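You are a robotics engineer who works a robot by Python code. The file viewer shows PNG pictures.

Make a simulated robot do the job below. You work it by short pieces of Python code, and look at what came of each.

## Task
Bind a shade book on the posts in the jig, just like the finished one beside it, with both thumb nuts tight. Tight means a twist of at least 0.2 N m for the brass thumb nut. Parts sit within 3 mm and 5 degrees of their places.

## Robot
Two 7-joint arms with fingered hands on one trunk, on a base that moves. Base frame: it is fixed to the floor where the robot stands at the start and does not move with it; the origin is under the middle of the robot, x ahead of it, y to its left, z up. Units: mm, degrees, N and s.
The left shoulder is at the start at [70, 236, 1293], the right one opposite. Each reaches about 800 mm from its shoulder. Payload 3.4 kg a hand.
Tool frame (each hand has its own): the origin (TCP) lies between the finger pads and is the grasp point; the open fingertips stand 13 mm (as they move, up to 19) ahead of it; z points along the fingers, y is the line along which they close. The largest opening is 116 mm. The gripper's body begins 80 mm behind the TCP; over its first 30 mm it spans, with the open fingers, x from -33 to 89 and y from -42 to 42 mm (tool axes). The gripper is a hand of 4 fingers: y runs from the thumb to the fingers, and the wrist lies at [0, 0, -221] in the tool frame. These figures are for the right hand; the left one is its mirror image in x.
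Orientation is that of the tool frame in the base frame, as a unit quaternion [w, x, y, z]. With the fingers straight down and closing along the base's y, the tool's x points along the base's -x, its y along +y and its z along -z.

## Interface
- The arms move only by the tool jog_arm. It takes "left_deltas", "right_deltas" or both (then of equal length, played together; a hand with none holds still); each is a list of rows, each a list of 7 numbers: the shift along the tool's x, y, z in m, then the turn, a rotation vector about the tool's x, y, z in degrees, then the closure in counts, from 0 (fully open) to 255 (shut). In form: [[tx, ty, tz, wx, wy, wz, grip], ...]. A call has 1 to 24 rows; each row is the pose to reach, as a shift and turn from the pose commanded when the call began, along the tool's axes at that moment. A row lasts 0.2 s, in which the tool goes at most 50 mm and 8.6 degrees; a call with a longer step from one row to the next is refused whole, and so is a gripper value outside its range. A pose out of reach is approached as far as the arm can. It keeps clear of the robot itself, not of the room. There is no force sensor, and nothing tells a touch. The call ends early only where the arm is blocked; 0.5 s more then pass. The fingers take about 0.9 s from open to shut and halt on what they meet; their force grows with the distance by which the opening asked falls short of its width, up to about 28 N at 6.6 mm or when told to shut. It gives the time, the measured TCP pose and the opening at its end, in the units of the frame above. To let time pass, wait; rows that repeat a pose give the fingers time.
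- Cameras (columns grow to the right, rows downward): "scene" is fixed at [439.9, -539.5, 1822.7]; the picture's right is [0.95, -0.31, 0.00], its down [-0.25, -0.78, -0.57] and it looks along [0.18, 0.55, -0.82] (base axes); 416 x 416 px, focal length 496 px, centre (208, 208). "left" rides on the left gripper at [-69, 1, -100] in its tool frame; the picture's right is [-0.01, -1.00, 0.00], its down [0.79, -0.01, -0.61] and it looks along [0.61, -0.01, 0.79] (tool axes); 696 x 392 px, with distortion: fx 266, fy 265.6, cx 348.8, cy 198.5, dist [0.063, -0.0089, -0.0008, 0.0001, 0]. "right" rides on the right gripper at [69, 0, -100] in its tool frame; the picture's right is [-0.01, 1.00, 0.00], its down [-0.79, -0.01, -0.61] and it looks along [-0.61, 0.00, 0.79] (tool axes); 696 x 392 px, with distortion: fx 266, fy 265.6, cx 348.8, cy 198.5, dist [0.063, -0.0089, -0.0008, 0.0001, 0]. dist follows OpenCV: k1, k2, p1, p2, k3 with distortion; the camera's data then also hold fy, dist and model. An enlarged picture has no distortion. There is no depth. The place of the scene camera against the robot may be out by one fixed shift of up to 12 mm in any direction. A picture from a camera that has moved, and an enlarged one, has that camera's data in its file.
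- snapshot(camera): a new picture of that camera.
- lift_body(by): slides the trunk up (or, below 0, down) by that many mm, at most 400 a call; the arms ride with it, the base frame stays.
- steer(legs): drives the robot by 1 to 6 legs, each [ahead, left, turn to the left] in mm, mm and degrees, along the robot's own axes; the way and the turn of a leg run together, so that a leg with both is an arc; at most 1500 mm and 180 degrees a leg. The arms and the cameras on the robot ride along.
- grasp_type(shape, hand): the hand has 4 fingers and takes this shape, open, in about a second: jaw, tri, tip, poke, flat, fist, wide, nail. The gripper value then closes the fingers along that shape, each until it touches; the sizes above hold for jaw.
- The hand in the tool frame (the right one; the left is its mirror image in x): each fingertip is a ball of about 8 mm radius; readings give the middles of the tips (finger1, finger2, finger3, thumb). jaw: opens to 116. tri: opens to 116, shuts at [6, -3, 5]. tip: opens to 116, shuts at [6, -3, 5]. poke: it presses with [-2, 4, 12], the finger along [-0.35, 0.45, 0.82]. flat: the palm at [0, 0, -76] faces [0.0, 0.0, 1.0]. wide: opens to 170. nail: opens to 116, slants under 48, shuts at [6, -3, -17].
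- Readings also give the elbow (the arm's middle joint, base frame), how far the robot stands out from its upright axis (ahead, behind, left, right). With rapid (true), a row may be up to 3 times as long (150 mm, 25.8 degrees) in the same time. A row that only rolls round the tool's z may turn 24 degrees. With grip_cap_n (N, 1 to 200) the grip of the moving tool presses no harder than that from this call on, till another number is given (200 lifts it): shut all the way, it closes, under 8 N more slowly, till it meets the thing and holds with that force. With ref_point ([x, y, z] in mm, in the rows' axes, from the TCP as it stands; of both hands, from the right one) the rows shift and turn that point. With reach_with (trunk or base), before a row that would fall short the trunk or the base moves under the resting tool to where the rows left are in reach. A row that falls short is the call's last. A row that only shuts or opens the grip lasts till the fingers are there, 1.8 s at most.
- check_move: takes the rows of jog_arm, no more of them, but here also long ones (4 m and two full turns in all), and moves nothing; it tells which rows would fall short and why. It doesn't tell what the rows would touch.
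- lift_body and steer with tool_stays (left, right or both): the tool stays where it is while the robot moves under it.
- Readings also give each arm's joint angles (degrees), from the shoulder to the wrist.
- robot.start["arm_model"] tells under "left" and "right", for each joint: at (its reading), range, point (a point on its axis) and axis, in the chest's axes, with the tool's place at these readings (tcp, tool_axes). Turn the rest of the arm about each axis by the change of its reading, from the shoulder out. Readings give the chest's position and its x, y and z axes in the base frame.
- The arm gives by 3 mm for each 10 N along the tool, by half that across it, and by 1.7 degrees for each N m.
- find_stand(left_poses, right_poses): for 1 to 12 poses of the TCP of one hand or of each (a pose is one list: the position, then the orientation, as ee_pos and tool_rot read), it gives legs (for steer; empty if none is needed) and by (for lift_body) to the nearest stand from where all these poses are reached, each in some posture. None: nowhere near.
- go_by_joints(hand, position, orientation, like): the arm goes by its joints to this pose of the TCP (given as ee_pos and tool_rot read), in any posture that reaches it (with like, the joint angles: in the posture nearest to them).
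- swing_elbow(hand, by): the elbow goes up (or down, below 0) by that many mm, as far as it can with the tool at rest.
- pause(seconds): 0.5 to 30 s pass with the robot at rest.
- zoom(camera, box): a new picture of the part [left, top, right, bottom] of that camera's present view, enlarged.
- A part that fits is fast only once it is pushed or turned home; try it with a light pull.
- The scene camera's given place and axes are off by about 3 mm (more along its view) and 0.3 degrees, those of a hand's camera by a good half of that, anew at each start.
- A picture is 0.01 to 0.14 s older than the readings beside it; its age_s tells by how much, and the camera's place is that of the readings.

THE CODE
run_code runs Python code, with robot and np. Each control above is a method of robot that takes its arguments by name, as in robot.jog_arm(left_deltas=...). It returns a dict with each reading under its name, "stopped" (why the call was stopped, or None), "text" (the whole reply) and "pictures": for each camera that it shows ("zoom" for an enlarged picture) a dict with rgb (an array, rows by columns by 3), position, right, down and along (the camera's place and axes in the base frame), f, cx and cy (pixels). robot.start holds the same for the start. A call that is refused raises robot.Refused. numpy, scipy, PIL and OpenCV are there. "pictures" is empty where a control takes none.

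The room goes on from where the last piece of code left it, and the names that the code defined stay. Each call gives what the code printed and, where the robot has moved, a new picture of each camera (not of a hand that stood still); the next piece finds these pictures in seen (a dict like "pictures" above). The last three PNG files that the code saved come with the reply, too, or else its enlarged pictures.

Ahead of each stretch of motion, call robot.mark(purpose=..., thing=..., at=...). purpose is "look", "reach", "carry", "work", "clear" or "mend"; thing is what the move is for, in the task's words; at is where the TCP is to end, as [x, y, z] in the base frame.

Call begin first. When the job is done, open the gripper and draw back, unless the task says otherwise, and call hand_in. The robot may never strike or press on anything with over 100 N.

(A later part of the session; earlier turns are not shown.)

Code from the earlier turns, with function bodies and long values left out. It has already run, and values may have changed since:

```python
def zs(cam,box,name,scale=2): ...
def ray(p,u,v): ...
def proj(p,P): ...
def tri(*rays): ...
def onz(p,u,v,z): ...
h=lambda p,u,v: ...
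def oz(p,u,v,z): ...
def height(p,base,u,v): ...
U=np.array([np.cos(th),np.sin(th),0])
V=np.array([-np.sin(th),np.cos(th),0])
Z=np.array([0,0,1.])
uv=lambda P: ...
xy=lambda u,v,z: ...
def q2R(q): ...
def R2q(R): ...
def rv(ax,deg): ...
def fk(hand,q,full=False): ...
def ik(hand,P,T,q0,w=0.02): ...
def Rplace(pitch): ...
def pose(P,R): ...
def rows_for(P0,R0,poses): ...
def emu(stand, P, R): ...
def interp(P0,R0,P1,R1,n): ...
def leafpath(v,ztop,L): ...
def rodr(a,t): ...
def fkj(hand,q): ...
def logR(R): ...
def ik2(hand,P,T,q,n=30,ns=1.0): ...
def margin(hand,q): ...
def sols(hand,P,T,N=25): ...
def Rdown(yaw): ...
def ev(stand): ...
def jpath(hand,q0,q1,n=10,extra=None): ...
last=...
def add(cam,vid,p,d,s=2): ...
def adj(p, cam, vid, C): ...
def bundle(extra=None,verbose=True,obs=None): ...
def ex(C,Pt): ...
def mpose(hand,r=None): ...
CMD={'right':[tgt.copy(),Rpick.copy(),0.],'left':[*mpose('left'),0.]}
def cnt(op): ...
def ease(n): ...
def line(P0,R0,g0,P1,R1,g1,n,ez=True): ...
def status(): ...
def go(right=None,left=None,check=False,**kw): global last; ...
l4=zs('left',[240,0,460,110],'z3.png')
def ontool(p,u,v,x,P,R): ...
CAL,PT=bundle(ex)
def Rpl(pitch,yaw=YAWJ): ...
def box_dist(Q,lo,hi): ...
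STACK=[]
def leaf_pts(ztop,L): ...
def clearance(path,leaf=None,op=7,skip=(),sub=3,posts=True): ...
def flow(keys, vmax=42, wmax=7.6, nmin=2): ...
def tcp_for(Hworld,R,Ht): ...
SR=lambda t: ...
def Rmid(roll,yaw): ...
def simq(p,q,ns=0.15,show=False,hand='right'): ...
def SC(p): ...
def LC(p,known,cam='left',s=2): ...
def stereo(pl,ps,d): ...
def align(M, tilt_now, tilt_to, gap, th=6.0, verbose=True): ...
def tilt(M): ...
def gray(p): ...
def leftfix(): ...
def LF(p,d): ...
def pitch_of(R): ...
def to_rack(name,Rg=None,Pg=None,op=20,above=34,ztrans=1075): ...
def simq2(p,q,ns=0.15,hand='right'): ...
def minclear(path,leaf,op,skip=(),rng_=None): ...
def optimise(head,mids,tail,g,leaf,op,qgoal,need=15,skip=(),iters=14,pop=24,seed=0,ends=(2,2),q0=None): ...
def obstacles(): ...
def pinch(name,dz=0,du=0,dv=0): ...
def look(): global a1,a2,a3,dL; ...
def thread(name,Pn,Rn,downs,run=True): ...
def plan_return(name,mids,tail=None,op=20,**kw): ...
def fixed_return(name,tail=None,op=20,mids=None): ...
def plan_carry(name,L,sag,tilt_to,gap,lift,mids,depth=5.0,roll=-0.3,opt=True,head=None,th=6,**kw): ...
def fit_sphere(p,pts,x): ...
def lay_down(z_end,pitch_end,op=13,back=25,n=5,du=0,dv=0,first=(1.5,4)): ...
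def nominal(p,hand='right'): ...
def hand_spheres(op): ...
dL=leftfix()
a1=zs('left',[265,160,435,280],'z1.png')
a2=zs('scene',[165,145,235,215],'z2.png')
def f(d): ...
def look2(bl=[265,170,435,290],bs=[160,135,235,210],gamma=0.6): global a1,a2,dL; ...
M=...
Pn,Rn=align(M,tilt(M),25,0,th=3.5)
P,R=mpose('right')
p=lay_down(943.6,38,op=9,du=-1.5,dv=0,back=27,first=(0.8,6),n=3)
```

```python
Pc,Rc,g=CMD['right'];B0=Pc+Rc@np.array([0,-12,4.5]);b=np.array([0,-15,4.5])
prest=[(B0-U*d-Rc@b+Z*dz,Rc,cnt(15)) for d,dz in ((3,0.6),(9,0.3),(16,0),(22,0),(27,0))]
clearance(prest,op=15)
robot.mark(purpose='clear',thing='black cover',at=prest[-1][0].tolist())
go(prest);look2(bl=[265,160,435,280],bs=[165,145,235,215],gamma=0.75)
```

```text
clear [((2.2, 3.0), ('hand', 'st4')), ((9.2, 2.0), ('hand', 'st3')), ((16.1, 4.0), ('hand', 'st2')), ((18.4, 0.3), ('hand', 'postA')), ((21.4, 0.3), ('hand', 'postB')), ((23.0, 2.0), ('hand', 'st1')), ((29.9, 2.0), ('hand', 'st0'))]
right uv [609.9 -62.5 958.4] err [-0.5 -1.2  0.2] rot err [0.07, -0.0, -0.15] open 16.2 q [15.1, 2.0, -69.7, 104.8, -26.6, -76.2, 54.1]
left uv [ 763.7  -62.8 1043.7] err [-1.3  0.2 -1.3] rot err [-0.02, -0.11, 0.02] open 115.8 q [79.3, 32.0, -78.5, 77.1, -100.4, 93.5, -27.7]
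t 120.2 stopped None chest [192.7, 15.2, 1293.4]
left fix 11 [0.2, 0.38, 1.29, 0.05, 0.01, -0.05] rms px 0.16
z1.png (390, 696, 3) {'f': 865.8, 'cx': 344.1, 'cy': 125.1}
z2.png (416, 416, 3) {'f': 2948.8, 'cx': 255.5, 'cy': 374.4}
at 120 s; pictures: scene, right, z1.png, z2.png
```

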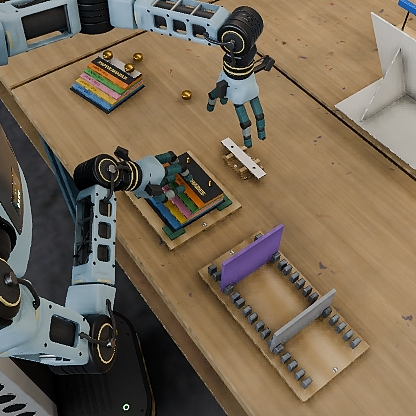

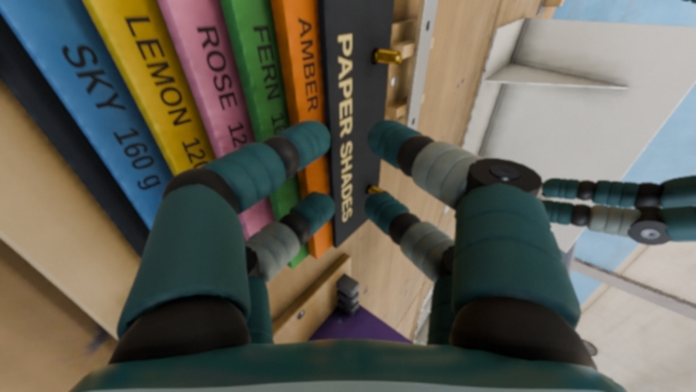

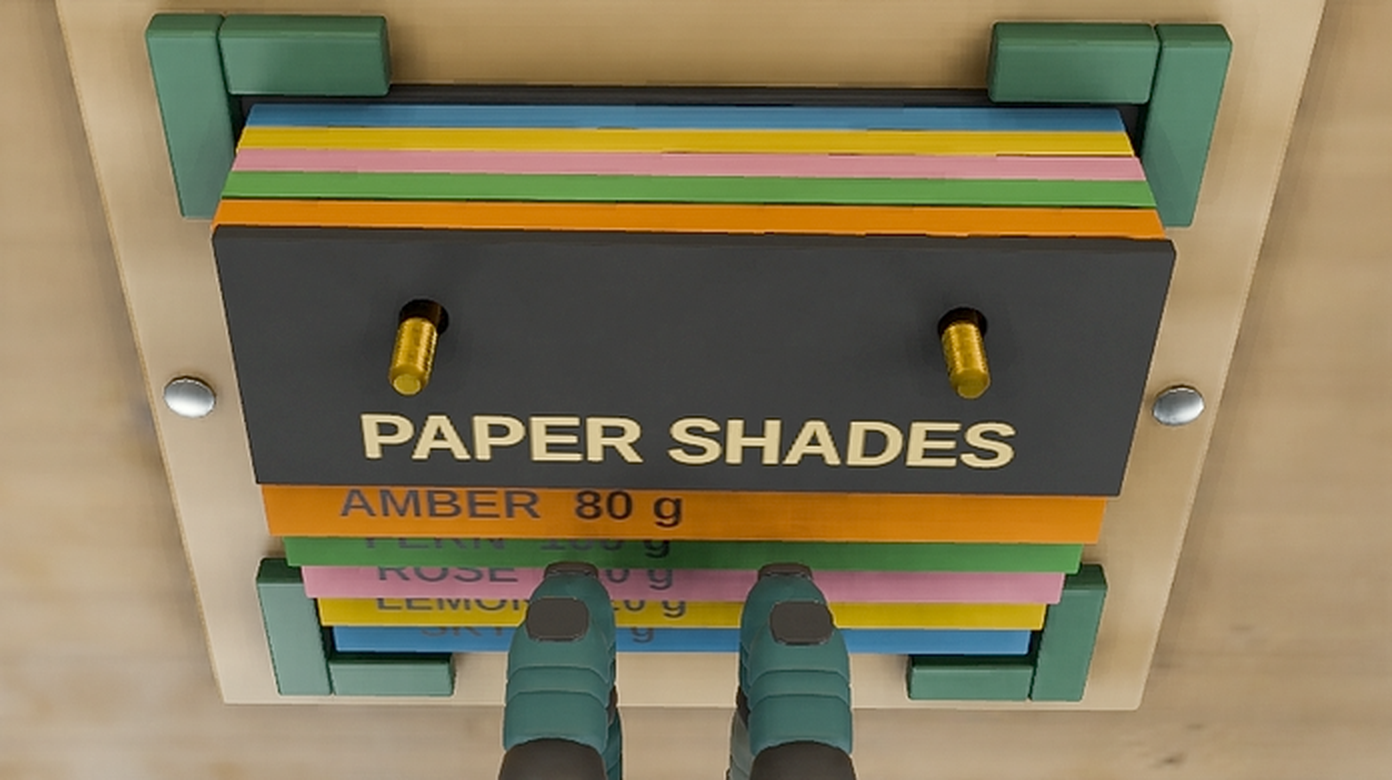

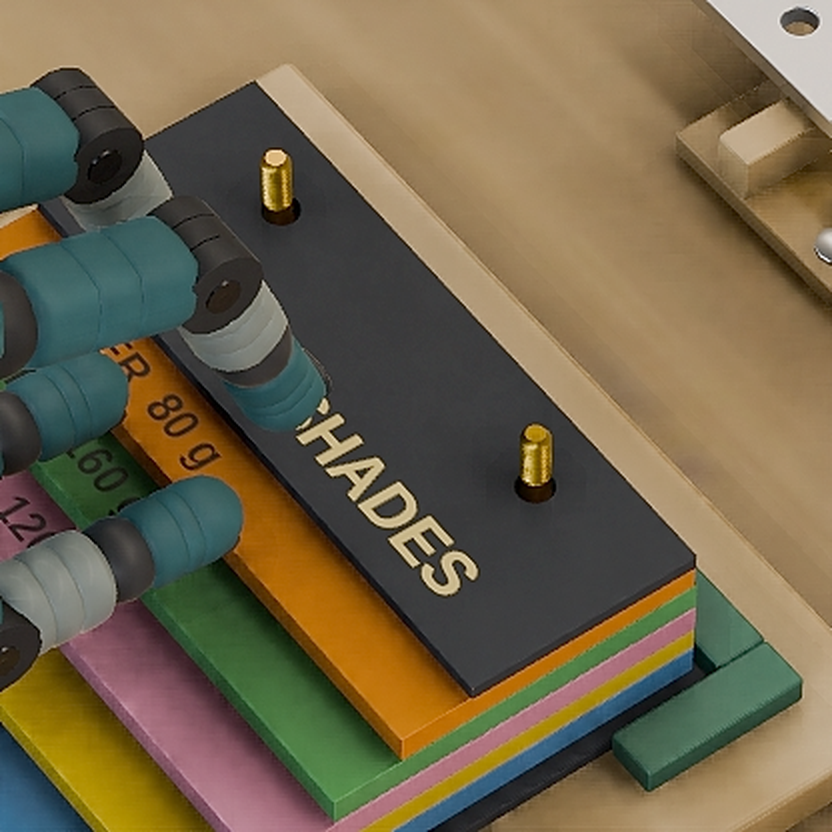

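```python
STACK.append((51,933.1,936.6))
M=stereo(LF(a1,dL),SC(a2),{'A':((407.5,384.5),(277,158.5)),'B':((970,388.5),(537,434)),'FL':((212,234),(255,80)),'FR':((1176,250),(695,555)),'NR':((1118,495),(473,689))})
PT['A'],PT['B']=M['A'],M['B'];PM=(M['A']+M['B'])/2
r4=adj(l4,'left','l3',CAL)
print('supports',[uv(oz(r4,u,v,900.7)) for u,v in [(442,235),(523,235),(862,240),(942,240),(436,68),(468,583)]])
print('strip',[uv(PT[k]) for k in ('s1','s2','s3','s4','sA','sB')])
Rs=Rdown(90-0.15);Ps=xy(790.7,-64+26,908)
n=13
pl=line(*CMD['left'],Ps+Z*26,Rs,cnt(38),n)
pr=flow([tuple(CMD['right']),(xy(560,-62,985),Rpl(33),cnt(30)),(xy(475,-62,1005),Rpl(22),0)]);print(len(pr))
fr=lambda p,n:[p[min(i,len(p)-1)] for i in range(n)]
pr=line(*CMD['right'],xy(560,-62,985),Rpl(33),cnt(25),5,ez=False)+line(xy(560,-62,985),Rpl(33),cnt(25),xy(475,-62,1008),Rpl(22),0,8,ez=False)
LEFTBOX=False
clearance([tuple(CMD['right'])]+pr,op=None)
go(pr,pl,check=True);simq(pr,last['right_joint angles']);simq(pl,last['left_joint angles'],hand='left');
```

```text
A [660.9 -22.2 952.2] [0.1, 0.1] tool [40.6 26.3 43.8]
B [ 660.7 -105.7  952.1] [0.2, 0.2] tool [-42.9  26.5  44.2]
FL [676.6   8.  936.6] [0.2, 0.2] tool [70.9 23.5 65.7]
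FR [ 674.7 -136.9  936.6] [0.3, 0.3] tool [-74.   23.1  64.8]
NR [ 623.2 -136.6  936.7] [0.1, 0.1] tool [-74.   -8.5  24.1]
supports [array([803.3, -33.2, 900.7]), array([803.4, -43.2, 900.7]), array([803.2, -85.1, 900.7]), array([803.3, -95. , 900.7]), array([820.4, -33.8, 900.7]), array([761.5, -33.5, 900.7])]
strip [array([802.7,   8.1, 905.5]), array([779.1,   8.3, 905.2]), array([ 778.7, -136.5,  904.9]), array([ 802.2, -136.5,  905. ]), array([790.9, -22.2, 905.6]), array([ 790.6, -105.8,  905.5])]
5
clear [((6.3, 0.3), ('hand', 'st4')), ((10.7, 0.3), ('hand', 'st3')), ((17.4, 0.3), ('hand', 'st5')), ((17.6, 0.3), ('hand', 'st2')), ((24.5, 0.3), ('hand', 'st1'))]
every row is in reach
rows 13 err 0.0 margin 20 maxstep 3 end [  1.6  16.2 -88.3 124.2 -60.5 -80.1  65.9]
rows 13 err 0.0 margin 22 maxstep 8 end [  70.4   28.9  -82.9   63.  -104.1   80.2   52.5]
at 120 s; pictures: scene
```

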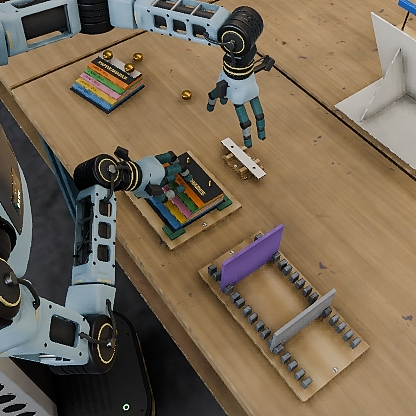

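```python
pl=line(*CMD['left'],Ps+Z*24,Rs,cnt(38),14)
pr=line(*CMD['right'],xy(560,-62,985),Rpl(33),cnt(25),5,ez=False)+line(xy(560,-62,985),Rpl(33),cnt(25),xy(475,-62,1008),Rpl(22),0,9,ez=False)
robot.mark(purpose='reach',thing='strip (left hand; the right draws back)',at=Ps.tolist())
go(pr,pl);print(last['left_fingertips'])
c1=zs('left',[200,0,500,290],'z1.png')
c2=zs('scene',[210,115,280,185],'z2.png')
c3=zs('right',[300,0,480,150],'z3.png')
```

```text
right uv [ 476.2  -62.9 1009.6] err [ 1.2 -0.9  1.6] rot err [0.13, 0.28, 0.3] open 115.8 q [4.3, 16.4, -89.9, 124.8, -58.7, -81.9, 66.4]
left uv [789.7 -38.2 932.7] err [-1.  -0.2  0.7] rot err [-0.11, 0.35, -0.11] open 35.9 q [67.5, 28.9, -77.2, 63.8, -108.2, 82.8, 52.0]
t 123.7 stopped None chest [190.4, 14.8, 1293.2]
[[-18.3, 24.1, 3.9], [19.3, 24.1, 4.1], [18.8, -24.8, 4.2], [-18.7, -26.5, 4.1]]
z1.png (390, 696, 3) {'f': 365.3, 'cx': 346.3, 'cy': 264.4}
z2.png (416, 416, 3) {'f': 2948.8, 'cx': -11.9, 'cy': 552.7}
z3.png (390, 696, 3) {'f': 716.5, 'cx': 239.5, 'cy': 518.0}
at 124 s; pictures: scene, right, left, z1.png, z2.png, z3.png
```

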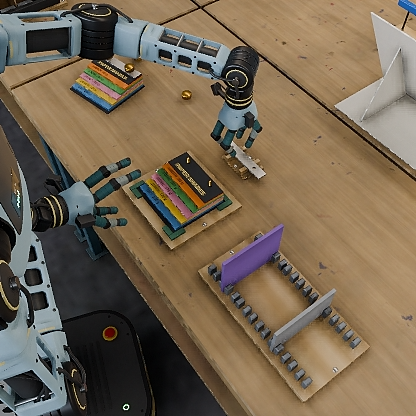

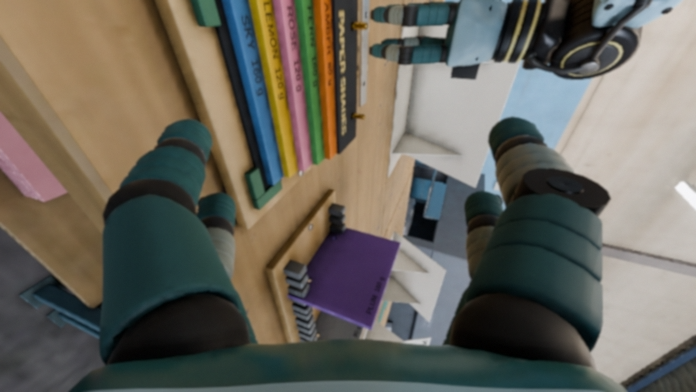

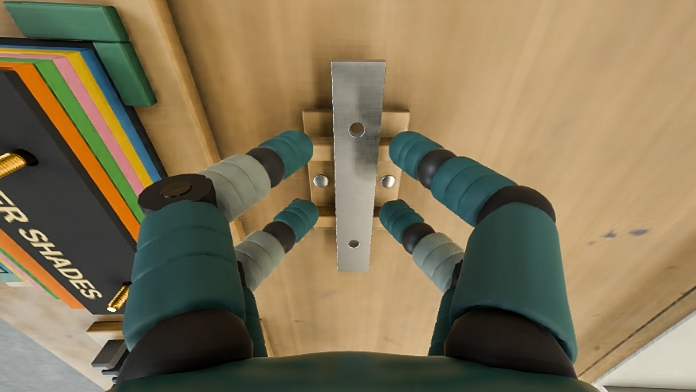

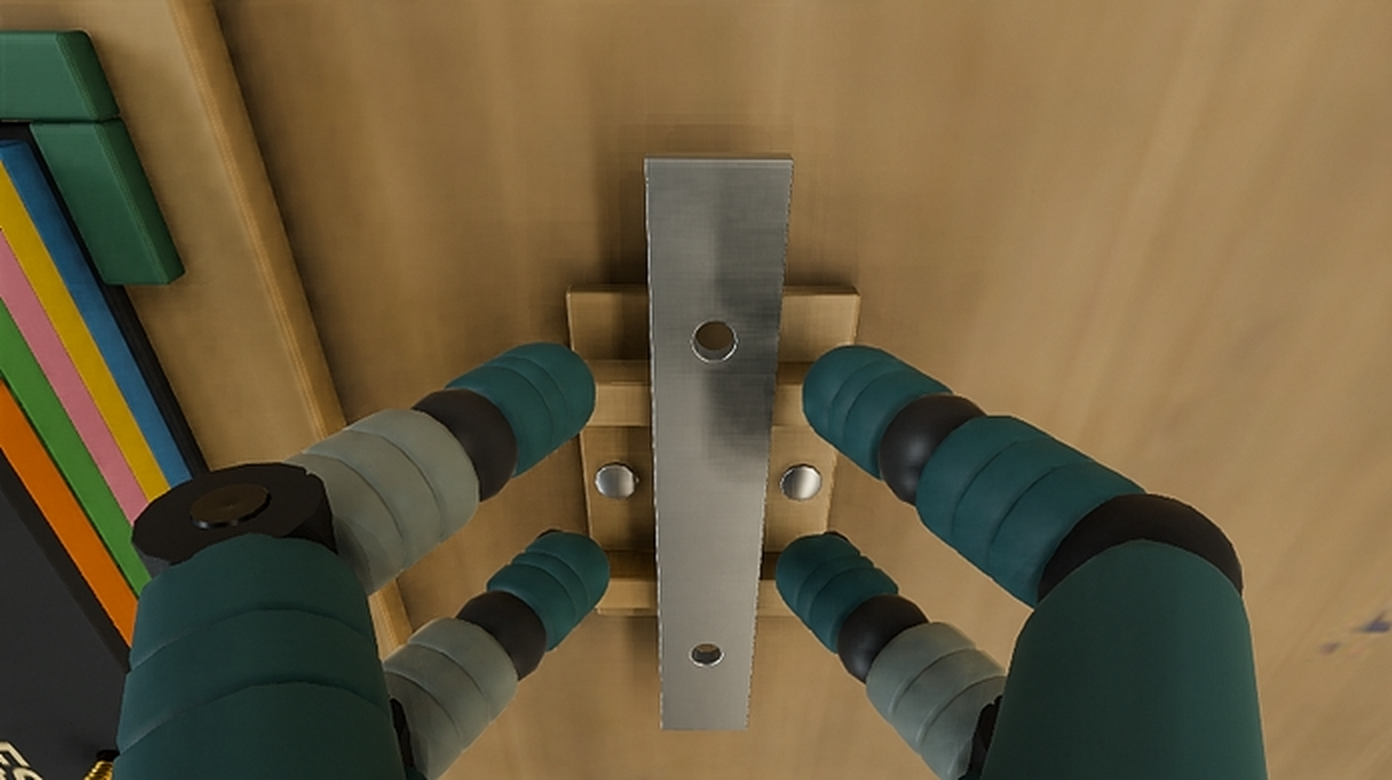

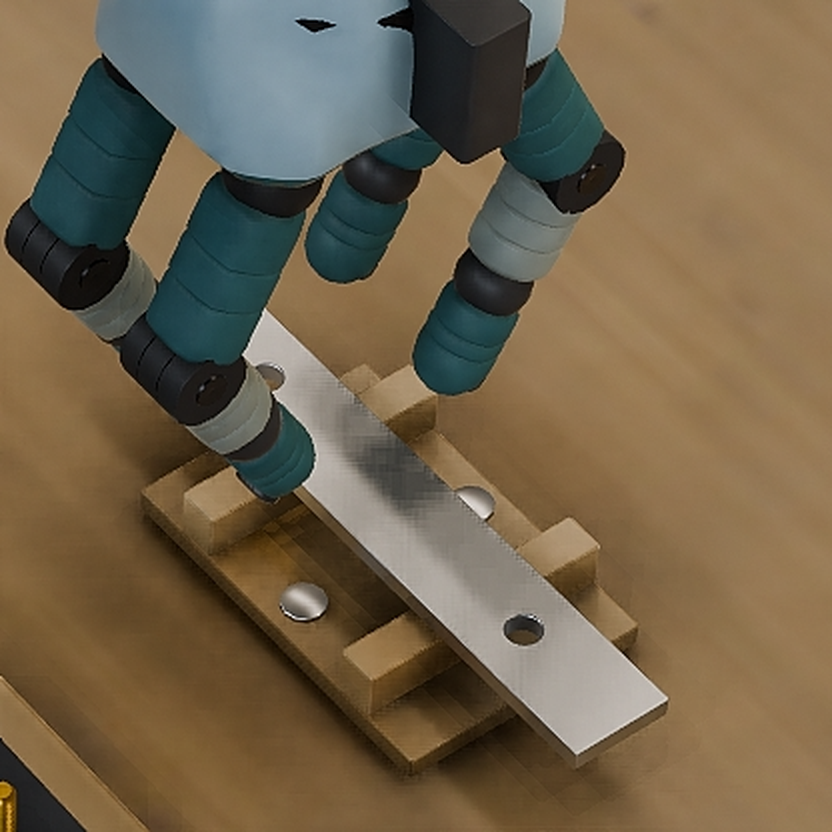

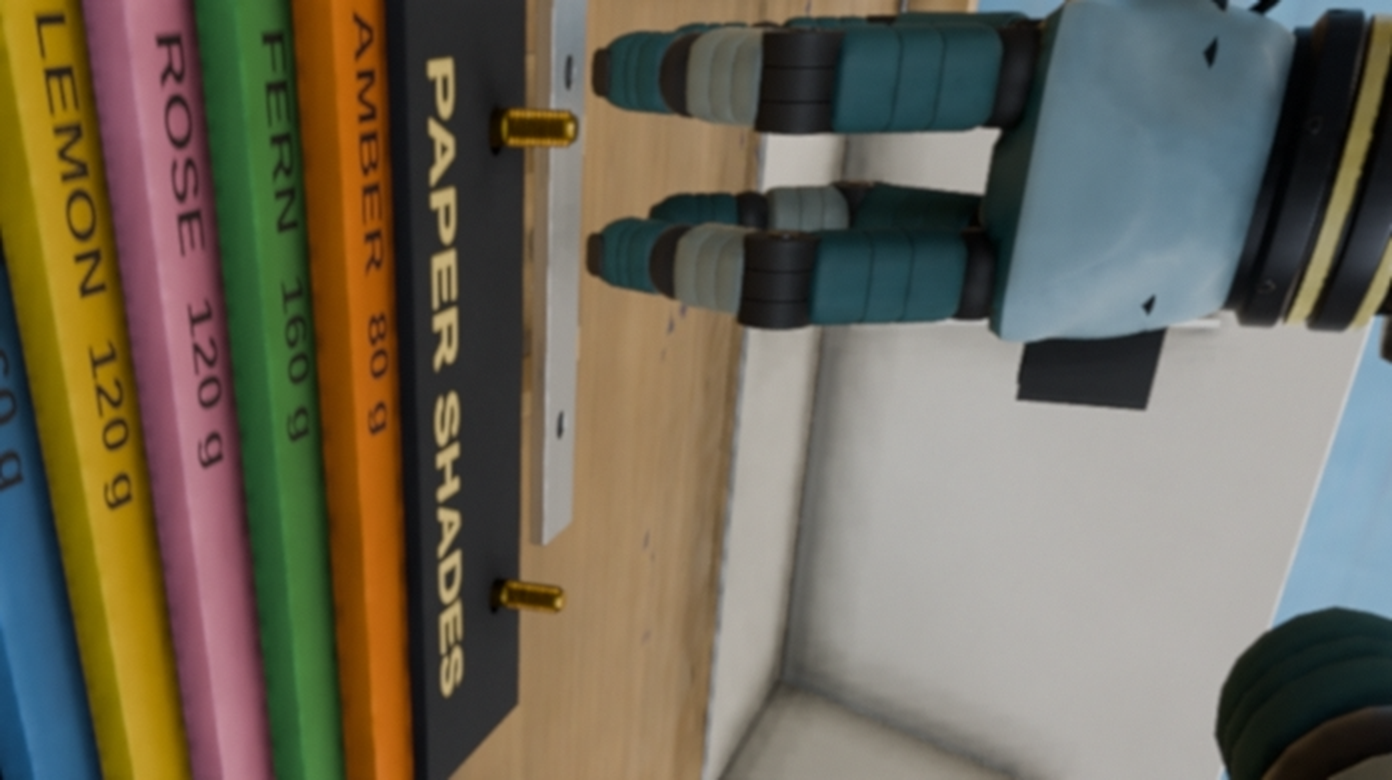

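```python
pl_=LC(c1,{'sA':(715,341),'sB':(707,654),'s2':(644,159),'s1':(793,160),'s3':(661,729),'s4':(748,729)})
P,R=mpose('left')
for nm,a,b in [('far +u',(811,570),(448,359)),('near +u',(850,393),(341,247)),('far -u',(574,567),(279,463))]:
    X,e=tri(h(pl_,*a),h(SC(c2),*b));print(nm,uv(X),e,R.T@(X-P))
print([uv(P+R@np.array(t)) for t in last['left_fingertips']])
print('cam in tool',R.T@(pl_['position']-P))
print('strip in tool by nominal cam',[R.T@(oz(nominal(c1,'left'),*q,905.4)-P) for q in [(715,341),(707,654)]])
rc=adj(c3,'right','x',CAL)
print('post A,B in right cam',proj(rc,PT['A'])*2,proj(rc,PT['B'])*2,proj(rc,PT['s3'])*2)
```

```text
cam fix [-2.36, -0.74, 0.85, -0.14, 0.17, -0.14] res 0.81
far +u [809.3 -56.8 929.3] [0.0, 0.0] [ 18.5 -19.6   3.3]
near +u [811.3 -20.2 929.5] [0.3, 0.3] [-18.2 -21.6   3. ]
far -u [765.1 -57.5 928.3] [0.4, 0.4] [19.4 24.5  4.5]
[array([765.7, -19.8, 928.9]), array([765.5, -57.4, 928.8]), array([814.4, -57.1, 928.4]), array([816.3, -19.7, 928.4])]
cam in tool [ -70.2    2.9 -100.3]
strip in tool by nominal cam [array([-15.3,  -3.9,  27.2]), array([67.8, -4.2, 27.4])]
post A,B in right cam [576.3 152.7] [564.4 619. ] [544.1 559.8]
at 124 s; pictures: none, as the robot has not moved
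```

```python
Pg=Ps+U*2.9-Z*1.2
Pc,Rc,g=CMD['left']
p=[(Pc+U*2-Z*6,Rs,g),(Pg+Z*9,Rs,g),(Pg+Z*3,Rs,g),(Pg,Rs,g),(Pg,Rs,255)]
robot.mark(purpose='reach',thing='strip',at=Pg.tolist())
go(left=p,grip_cap_n=14);print(last['left_fingertips'])
c1=zs('left',[230,30,470,300],'z1.png')
c2=zs('scene',[210,120,280,190],'z2.png')
```

```text
right uv [ 476.2  -62.8 1009.6] err [ 1.2 -0.8  1.6] rot err [0.13, 0.28, 0.3] open 115.8 q [4.3, 16.4, -89.9, 124.8, -58.7, -81.9, 66.4]
left uv [792.8 -38.  907. ] err [-0.8 -0.   0.2] rot err [-0.01, 0.41, -0.27] open 22.3 q [65.8, 26.7, -77.9, 59.1, -108.9, 79.8, 49.9]
t 126.6 stopped None chest [190.5, 14.8, 1293.2]
[[-18.7, 16.9, 3.3], [18.8, 16.7, 4.3], [19.2, -16.5, 4.2], [-18.9, -16.8, 3.9]]
z1.png (390, 696, 3) {'f': 390.1, 'cx': 346.2, 'cy': 241.5}
z2.png (416, 416, 3) {'f': 2948.8, 'cx': -11.9, 'cy': 523.0}
at 127 s; pictures: scene, left, z1.png, z2.png
```

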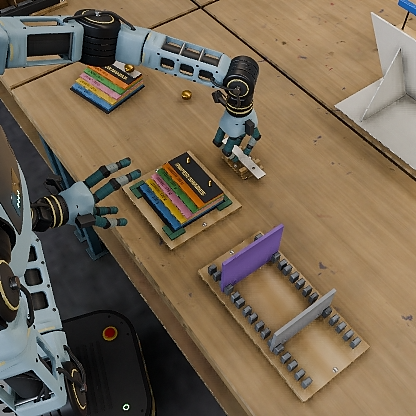

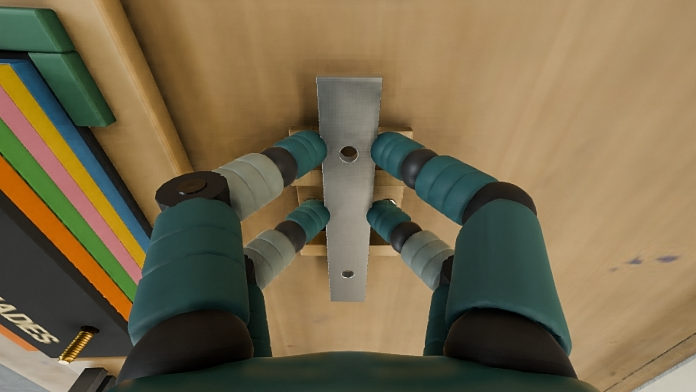

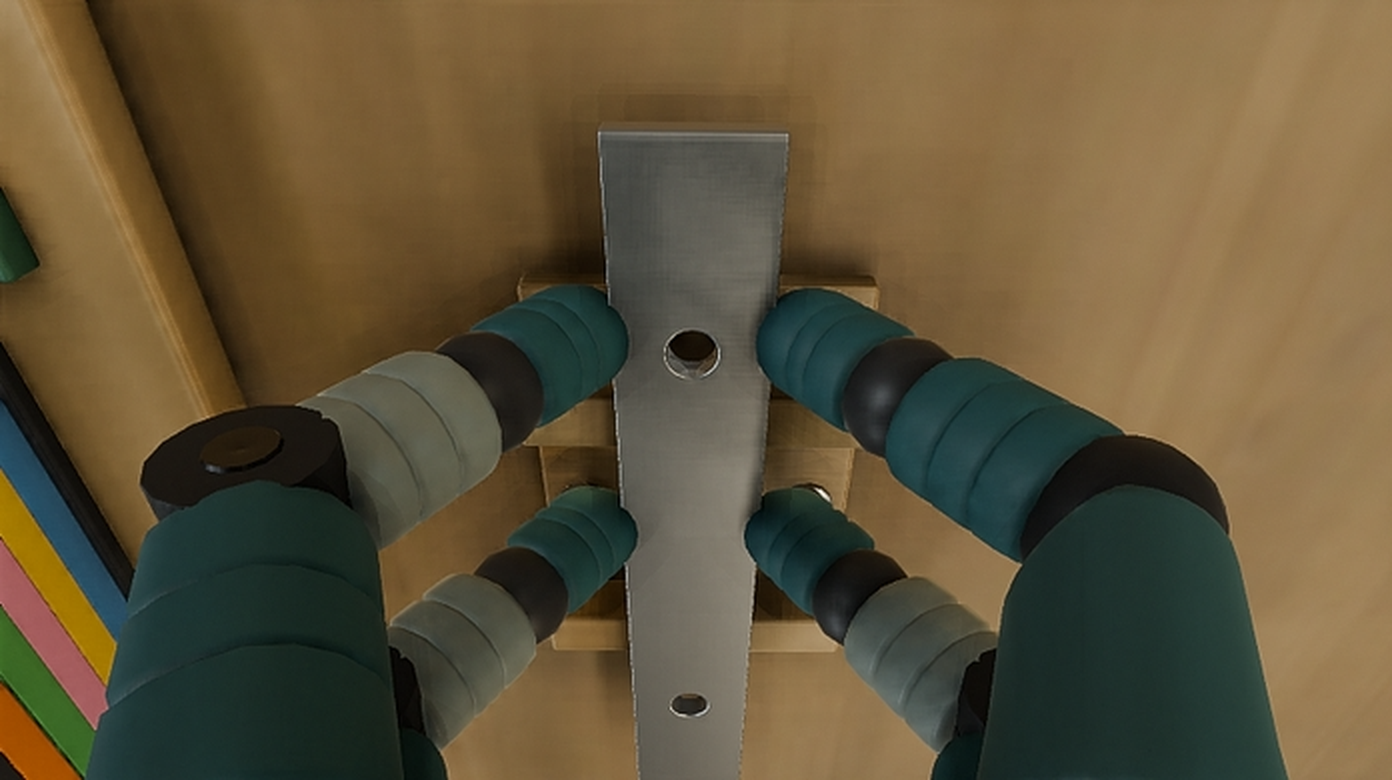

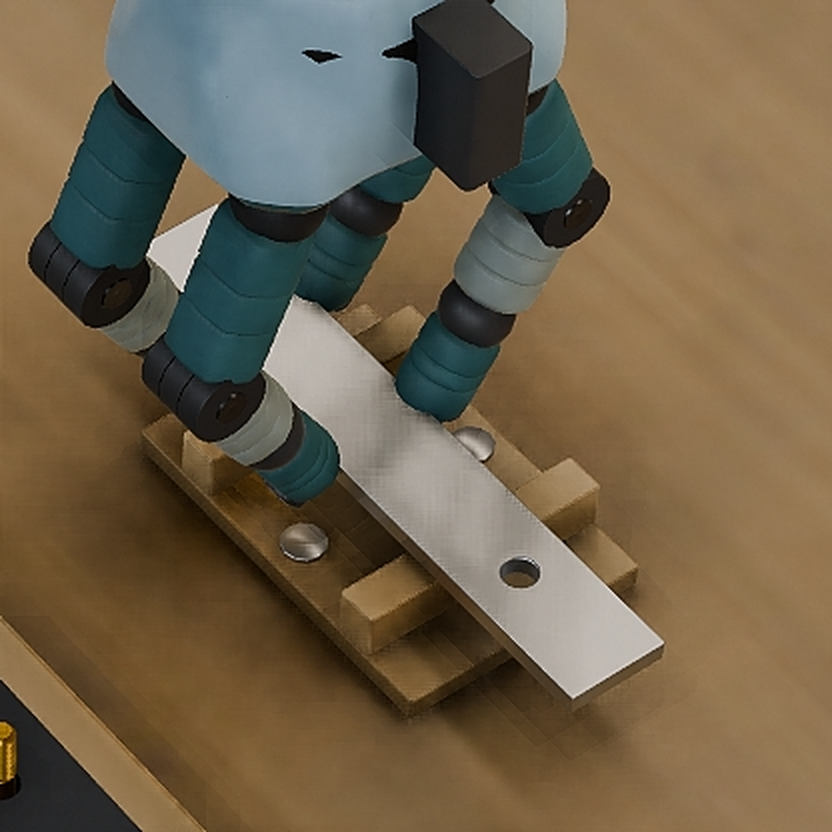

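```python
Pc,Rc,g=CMD['left'];yawp=np.degrees(np.arctan2(-(uv(PT['A'])-uv(PT['B']))[0],(uv(PT['A'])-uv(PT['B']))[1]));print(yawp)
Pe=PM+V*26+U*1.5;Pe[2]=967
p=flow([(Pc,Rc,255),(Pc+Z*22,Rc,255),(xy(760,-38,975),Rc,255),(xy(690,-38,985),Rc,255),(Pe,Rc,255)],vmax=28)
p=[(Pc+Z*4,Rc,255)]+p
for a in p: print(uv(a[0]))
robot.mark(purpose='carry',thing='strip',at=Pe.tolist())
go(left=p);print(last['left_fingertips'])
c1=zs('left',[230,30,470,320],'z1.png')
c2=zs('scene',[165,130,235,200],'z2.png')
c3=zs('right',[320,0,440,150],'z3.png')
```

```text
-0.09719052669635565
[793.6 -38.  910.8]
[793.6 -38.  922.1]
[787.3 -38.  948.7]
[769.3 -38.  969.7]
[743.4 -38.  979.3]
[715.9 -38.  983.5]
[688.2 -38.  984.9]
[669.3 -37.9 973.7]
[662.3 -37.9 967. ]
right uv [ 476.3  -62.8 1009.5] err [ 1.3 -0.8  1.5] rot err [0.13, 0.28, 0.3] open 115.8 q [4.4, 16.4, -89.8, 124.8, -58.6, -81.8, 66.4]
left uv [659.4 -37.8 968.7] err [-2.9  0.2  1.7] rot err [-0.09, -0.07, -0.11] open 22.3 q [63.9, 43.8, -77.1, 104.8, -109.5, 89.2, 77.2]
t 129.0 stopped None chest [190.0, 14.9, 1293.2]
[[-18.7, 16.9, 3.3], [18.8, 16.7, 4.3], [19.2, -16.5, 4.2], [-18.9, -16.8, 3.9]]
z1.png (390, 696, 3) {'f': 363.4, 'cx': 346.3, 'cy': 225.1}
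z2.png (416, 416, 3) {'f': 2948.8, 'cx': 255.5, 'cy': 463.5}
z3.png (390, 696, 3) {'f': 717.7, 'cx': 264.8, 'cy': 519.3}
at 129 s; pictures: scene, left, z1.png, z2.png, z3.png
```

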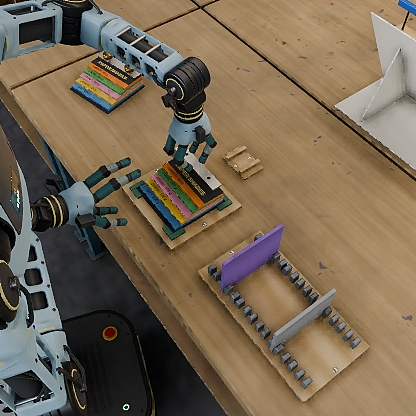

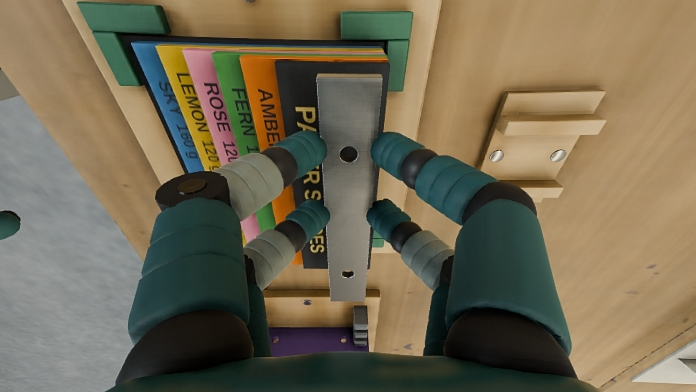

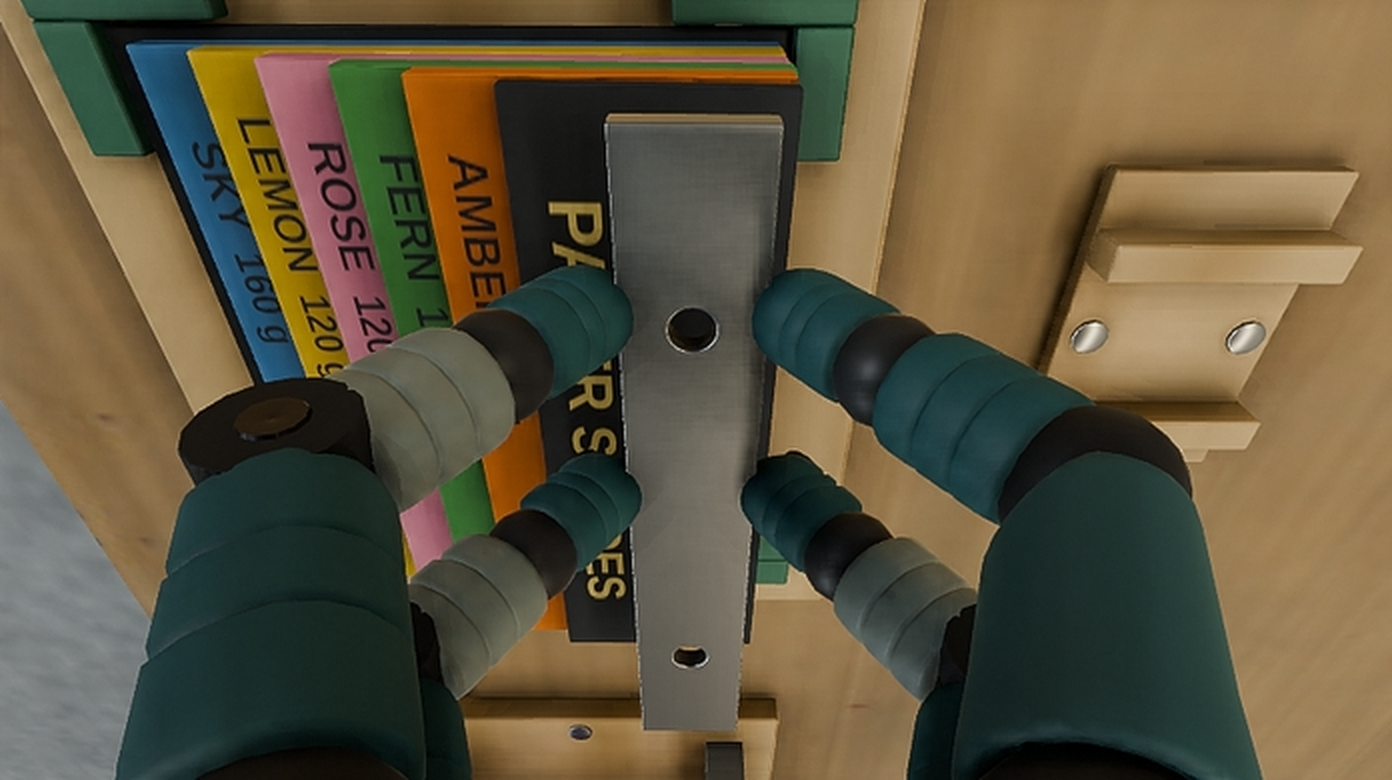

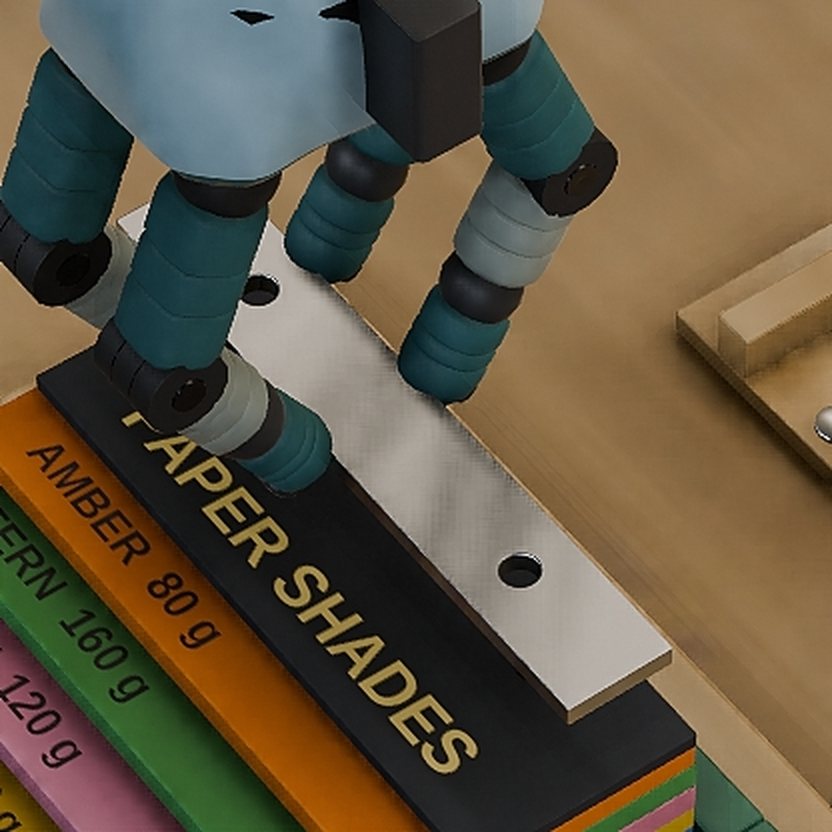

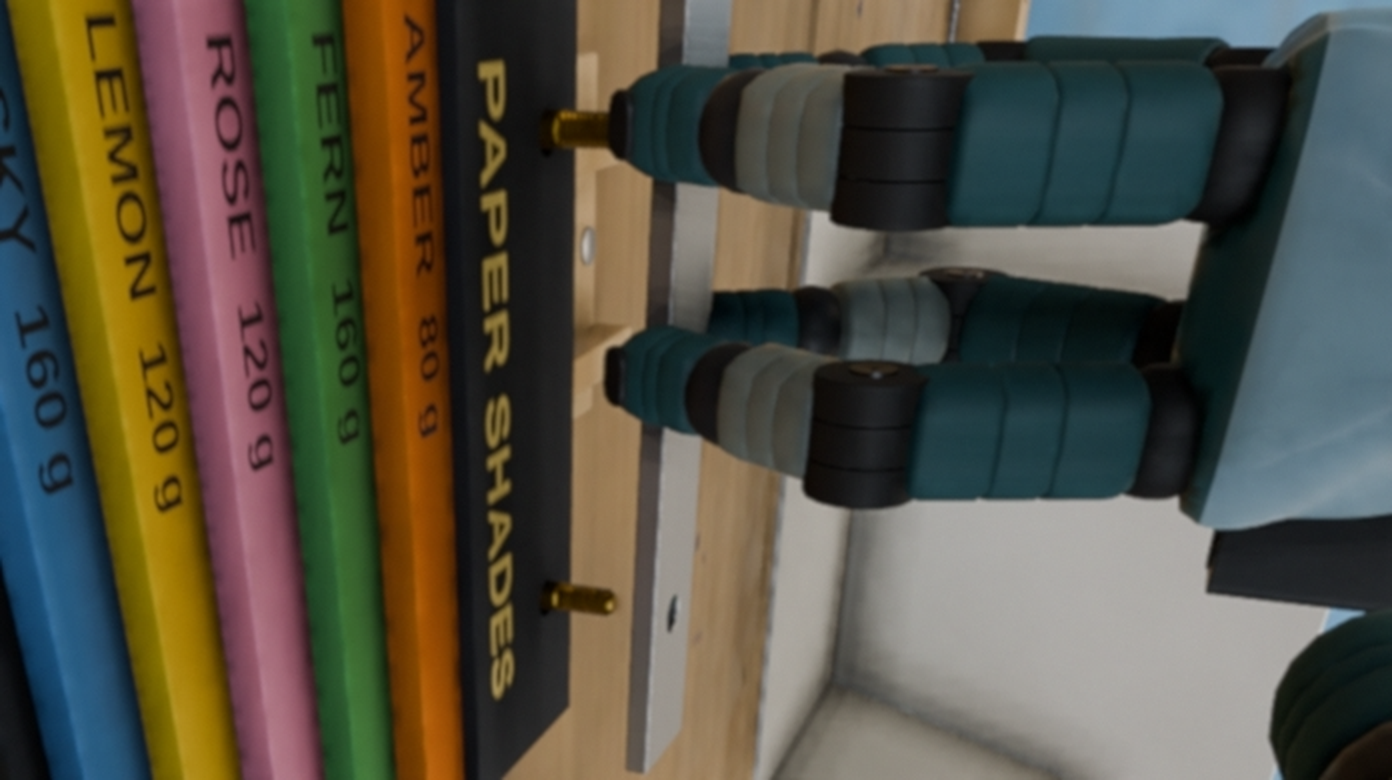

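```python
PT['kFL'],PT['kFR'],PT['kNR']=M['FL'],M['FR'],M['NR']
PT['kNL']=oz(SC(c2),37,377,936.6);print(uv(PT['kNL']))
PT['Ab']=np.r_[PT['A'][:2],936.6];PT['Bb']=np.r_[PT['B'][:2],936.6]
pl_=LC(c1,{'kFL':(803,88),'kNL':(495,84),'kNR':(570,641),'kFR':(749,642)})
rc=LC(c3,{'B':(614,602),'kFR':(568,706),'Bb':(549,597),'Ab':(552,129)},cam='right')
sc=SC(c2)
X,e=tri(h(pl_,692,330),h(sc,259,289));print('hA',uv(X),e);hA=X
X,e=tri(h(pl_,690,657),h(sc,520.5,570),h(rc,672,613));print('hB',uv(X),e);hB=X
print('hB l+s',uv(tri(h(pl_,690,657),h(sc,520.5,570))[0]),'r+s',uv(tri(h(rc,672,613),h(sc,520.5,570))[0]))
for nm,a,b,c in [('s3',(643,729),(567,711),(643,769)),('s4',(738,730),(671,650),(681,728))]:
    X,e=tri(h(pl_,*a),h(sc,*b),h(rc,*c));print(nm,uv(X),e)
print('s2',uv(tri(h(pl_,606,123),h(sc,117,221))[0]))
print(uv(PT['A']),uv(PT['B']))
```

```text
[624.9   8.5 936.6]
cam fix [-0.84, 0.85, 1.07, 0.07, 0.09, -0.03] res 0.79
cam fix [-0.3, -1.66, -0.28, -0.49, -0.07, -0.17] res 1.59
hA [658.1 -21.  966.8] [0.1, 0.1]
hB [ 657.8 -104.8  965.5] [0.4, 0.2, 0.5]
hB l+s [ 657.8 -104.8  965.9] r+s [ 658.  -104.6  965.1]
s3 [ 645.9 -134.8  964.6] [0.7, 0.2, 0.8]
s4 [ 669.6 -135.4  965. ] [0.5, 0.5, 0.2]
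s2 [646.5   9.5 966.5]
[660.9 -22.2 952.2] [ 660.7 -105.7  952.1]
at 129 s; pictures: none, as the robot has not moved
```

```python
Pc,Rc,g=CMD['left'];Rn=rv(U,-0.6)@Rc
Pn=Pc+U*2.5-V*1.05-Z*6.3
go(left=line(Pc,Rc,255,Pn,Rn,255,2,ez=False))
c1=zs('left',[230,30,470,320],'z1.png')
c2=zs('scene',[165,130,235,200],'z2.png')
c3=zs('right',[320,0,440,150],'z3.png')
```

```text
right uv [ 476.3  -62.6 1009.6] err [ 1.3 -0.6  1.6] rot err [0.13, 0.28, 0.3] open 115.8 q [4.4, 16.4, -89.8, 124.8, -58.7, -81.8, 66.4]
left uv [664.3 -38.6 962.9] err [-0.5  0.4  2.2] rot err [-0.13, 0.04, -0.11] open 22.3 q [63.3, 43.7, -77.2, 103.7, -109.8, 87.8, 76.4]
t 129.8 stopped None chest [190.0, 15.0, 1293.2]
z1.png (390, 696, 3) {'f': 363.4, 'cx': 346.3, 'cy': 225.1}
z2.png (416, 416, 3) {'f': 2948.8, 'cx': 255.5, 'cy': 463.5}
z3.png (390, 696, 3) {'f': 717.7, 'cx': 264.8, 'cy': 519.3}
at 130 s; pictures: scene, left, z1.png, z2.png, z3.png
```

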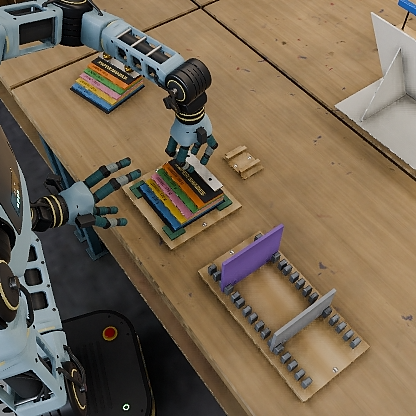

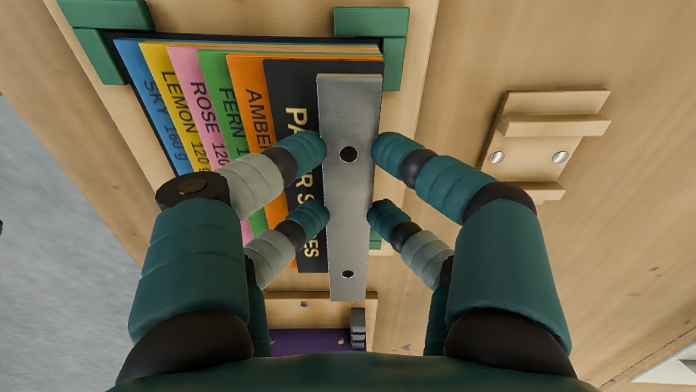

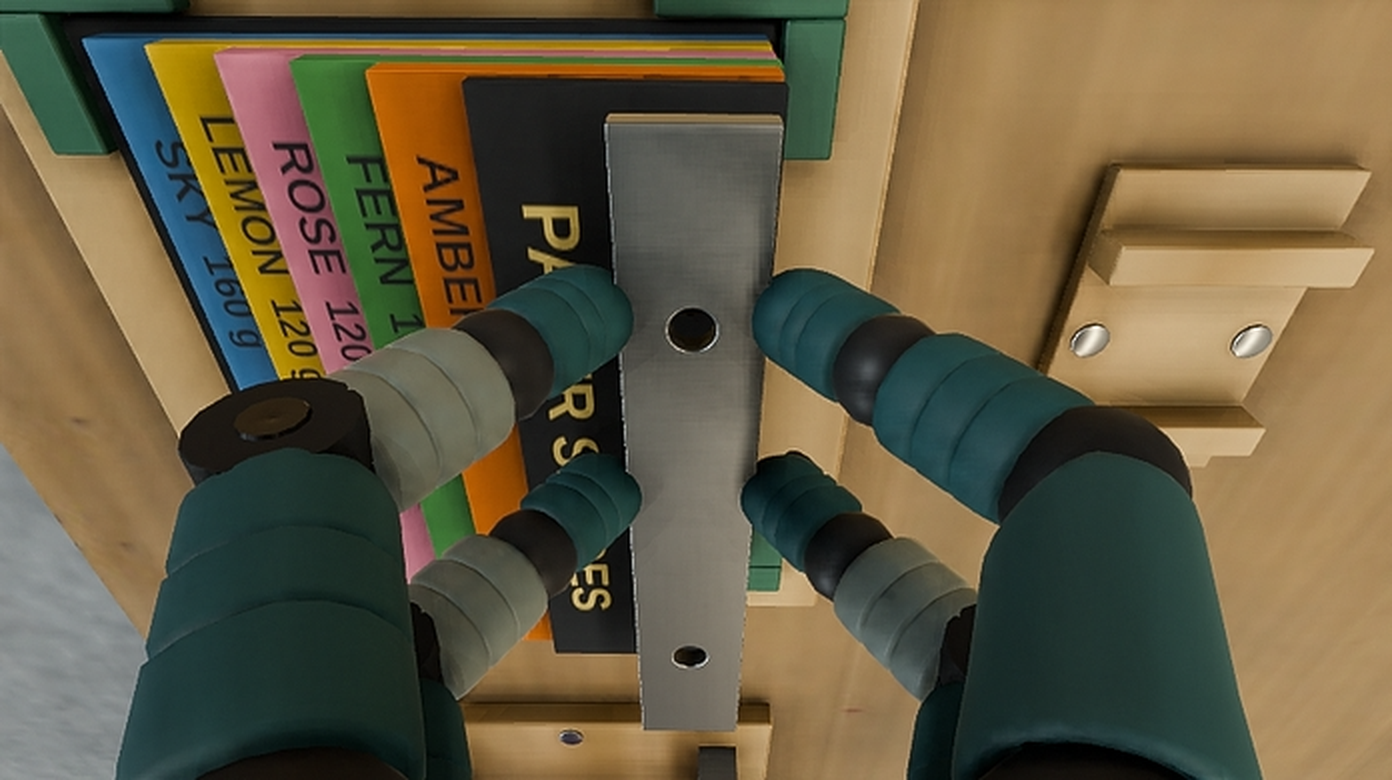

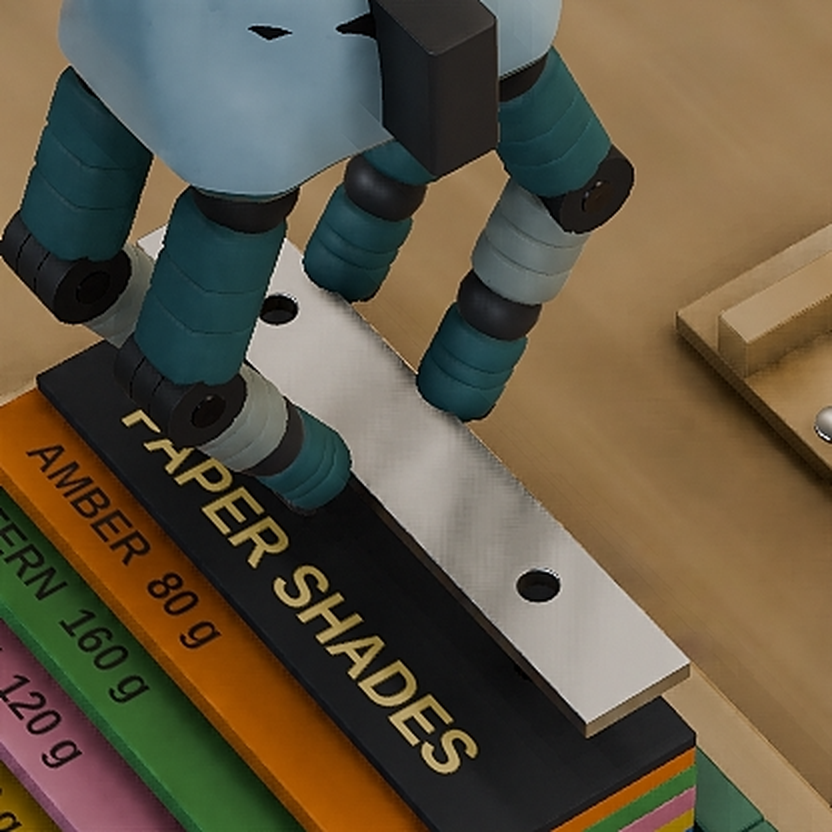

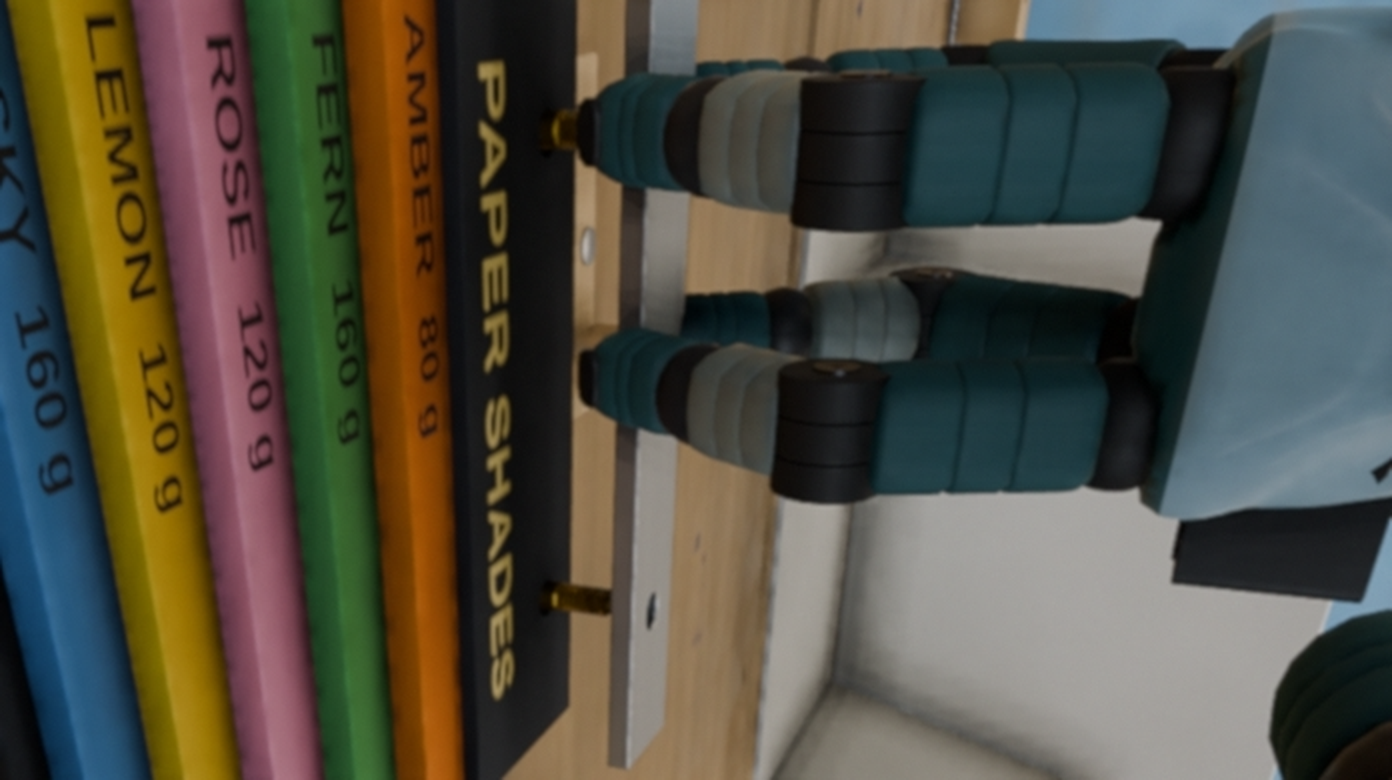

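```python
pl_=LC(c1,{'kFL':(789,85),'kNL':(462,79),'kNR':(555,653)})
rc=LC(c3,{'kFR':(568,706),'Bb':(549,597),'Ab':(552,129)},cam='right')
sc=SC(c2)
X,e=tri(h(pl_,692,330),h(sc,277.5,308.5));print('hA',uv(X),e);hA=X
X,e=tri(h(pl_,690,657),h(sc,538.5,585),h(rc,651,611));print('hB',uv(X),e);hB=X
print('hB l+s',uv(tri(h(pl_,690,657),h(sc,538.5,585))[0]),'r+s',uv(tri(h(rc,651,611),h(sc,538.5,585))[0]))
print(uv(PT['A']),uv(PT['B']))
```

```text
cam fix [-2.16, 1.31, 0.78, 0.13, 0.22, -0.07] res 0.74
cam fix [0.13, -1.57, -0.62, -0.46, -0.05, -0.19] res 1.46
hA [661.3 -22.5 960.3] [0.0, 0.0]
hB [ 661.1 -106.   959.8] [0.4, 0.3, 0.5]
hB l+s [ 661.  -106.1  960.3] r+s [ 661.2 -105.8  959.4]
[660.9 -22.2 952.2] [ 660.7 -105.7  952.1]
at 130 s; pictures: none, as the robot has not moved
```

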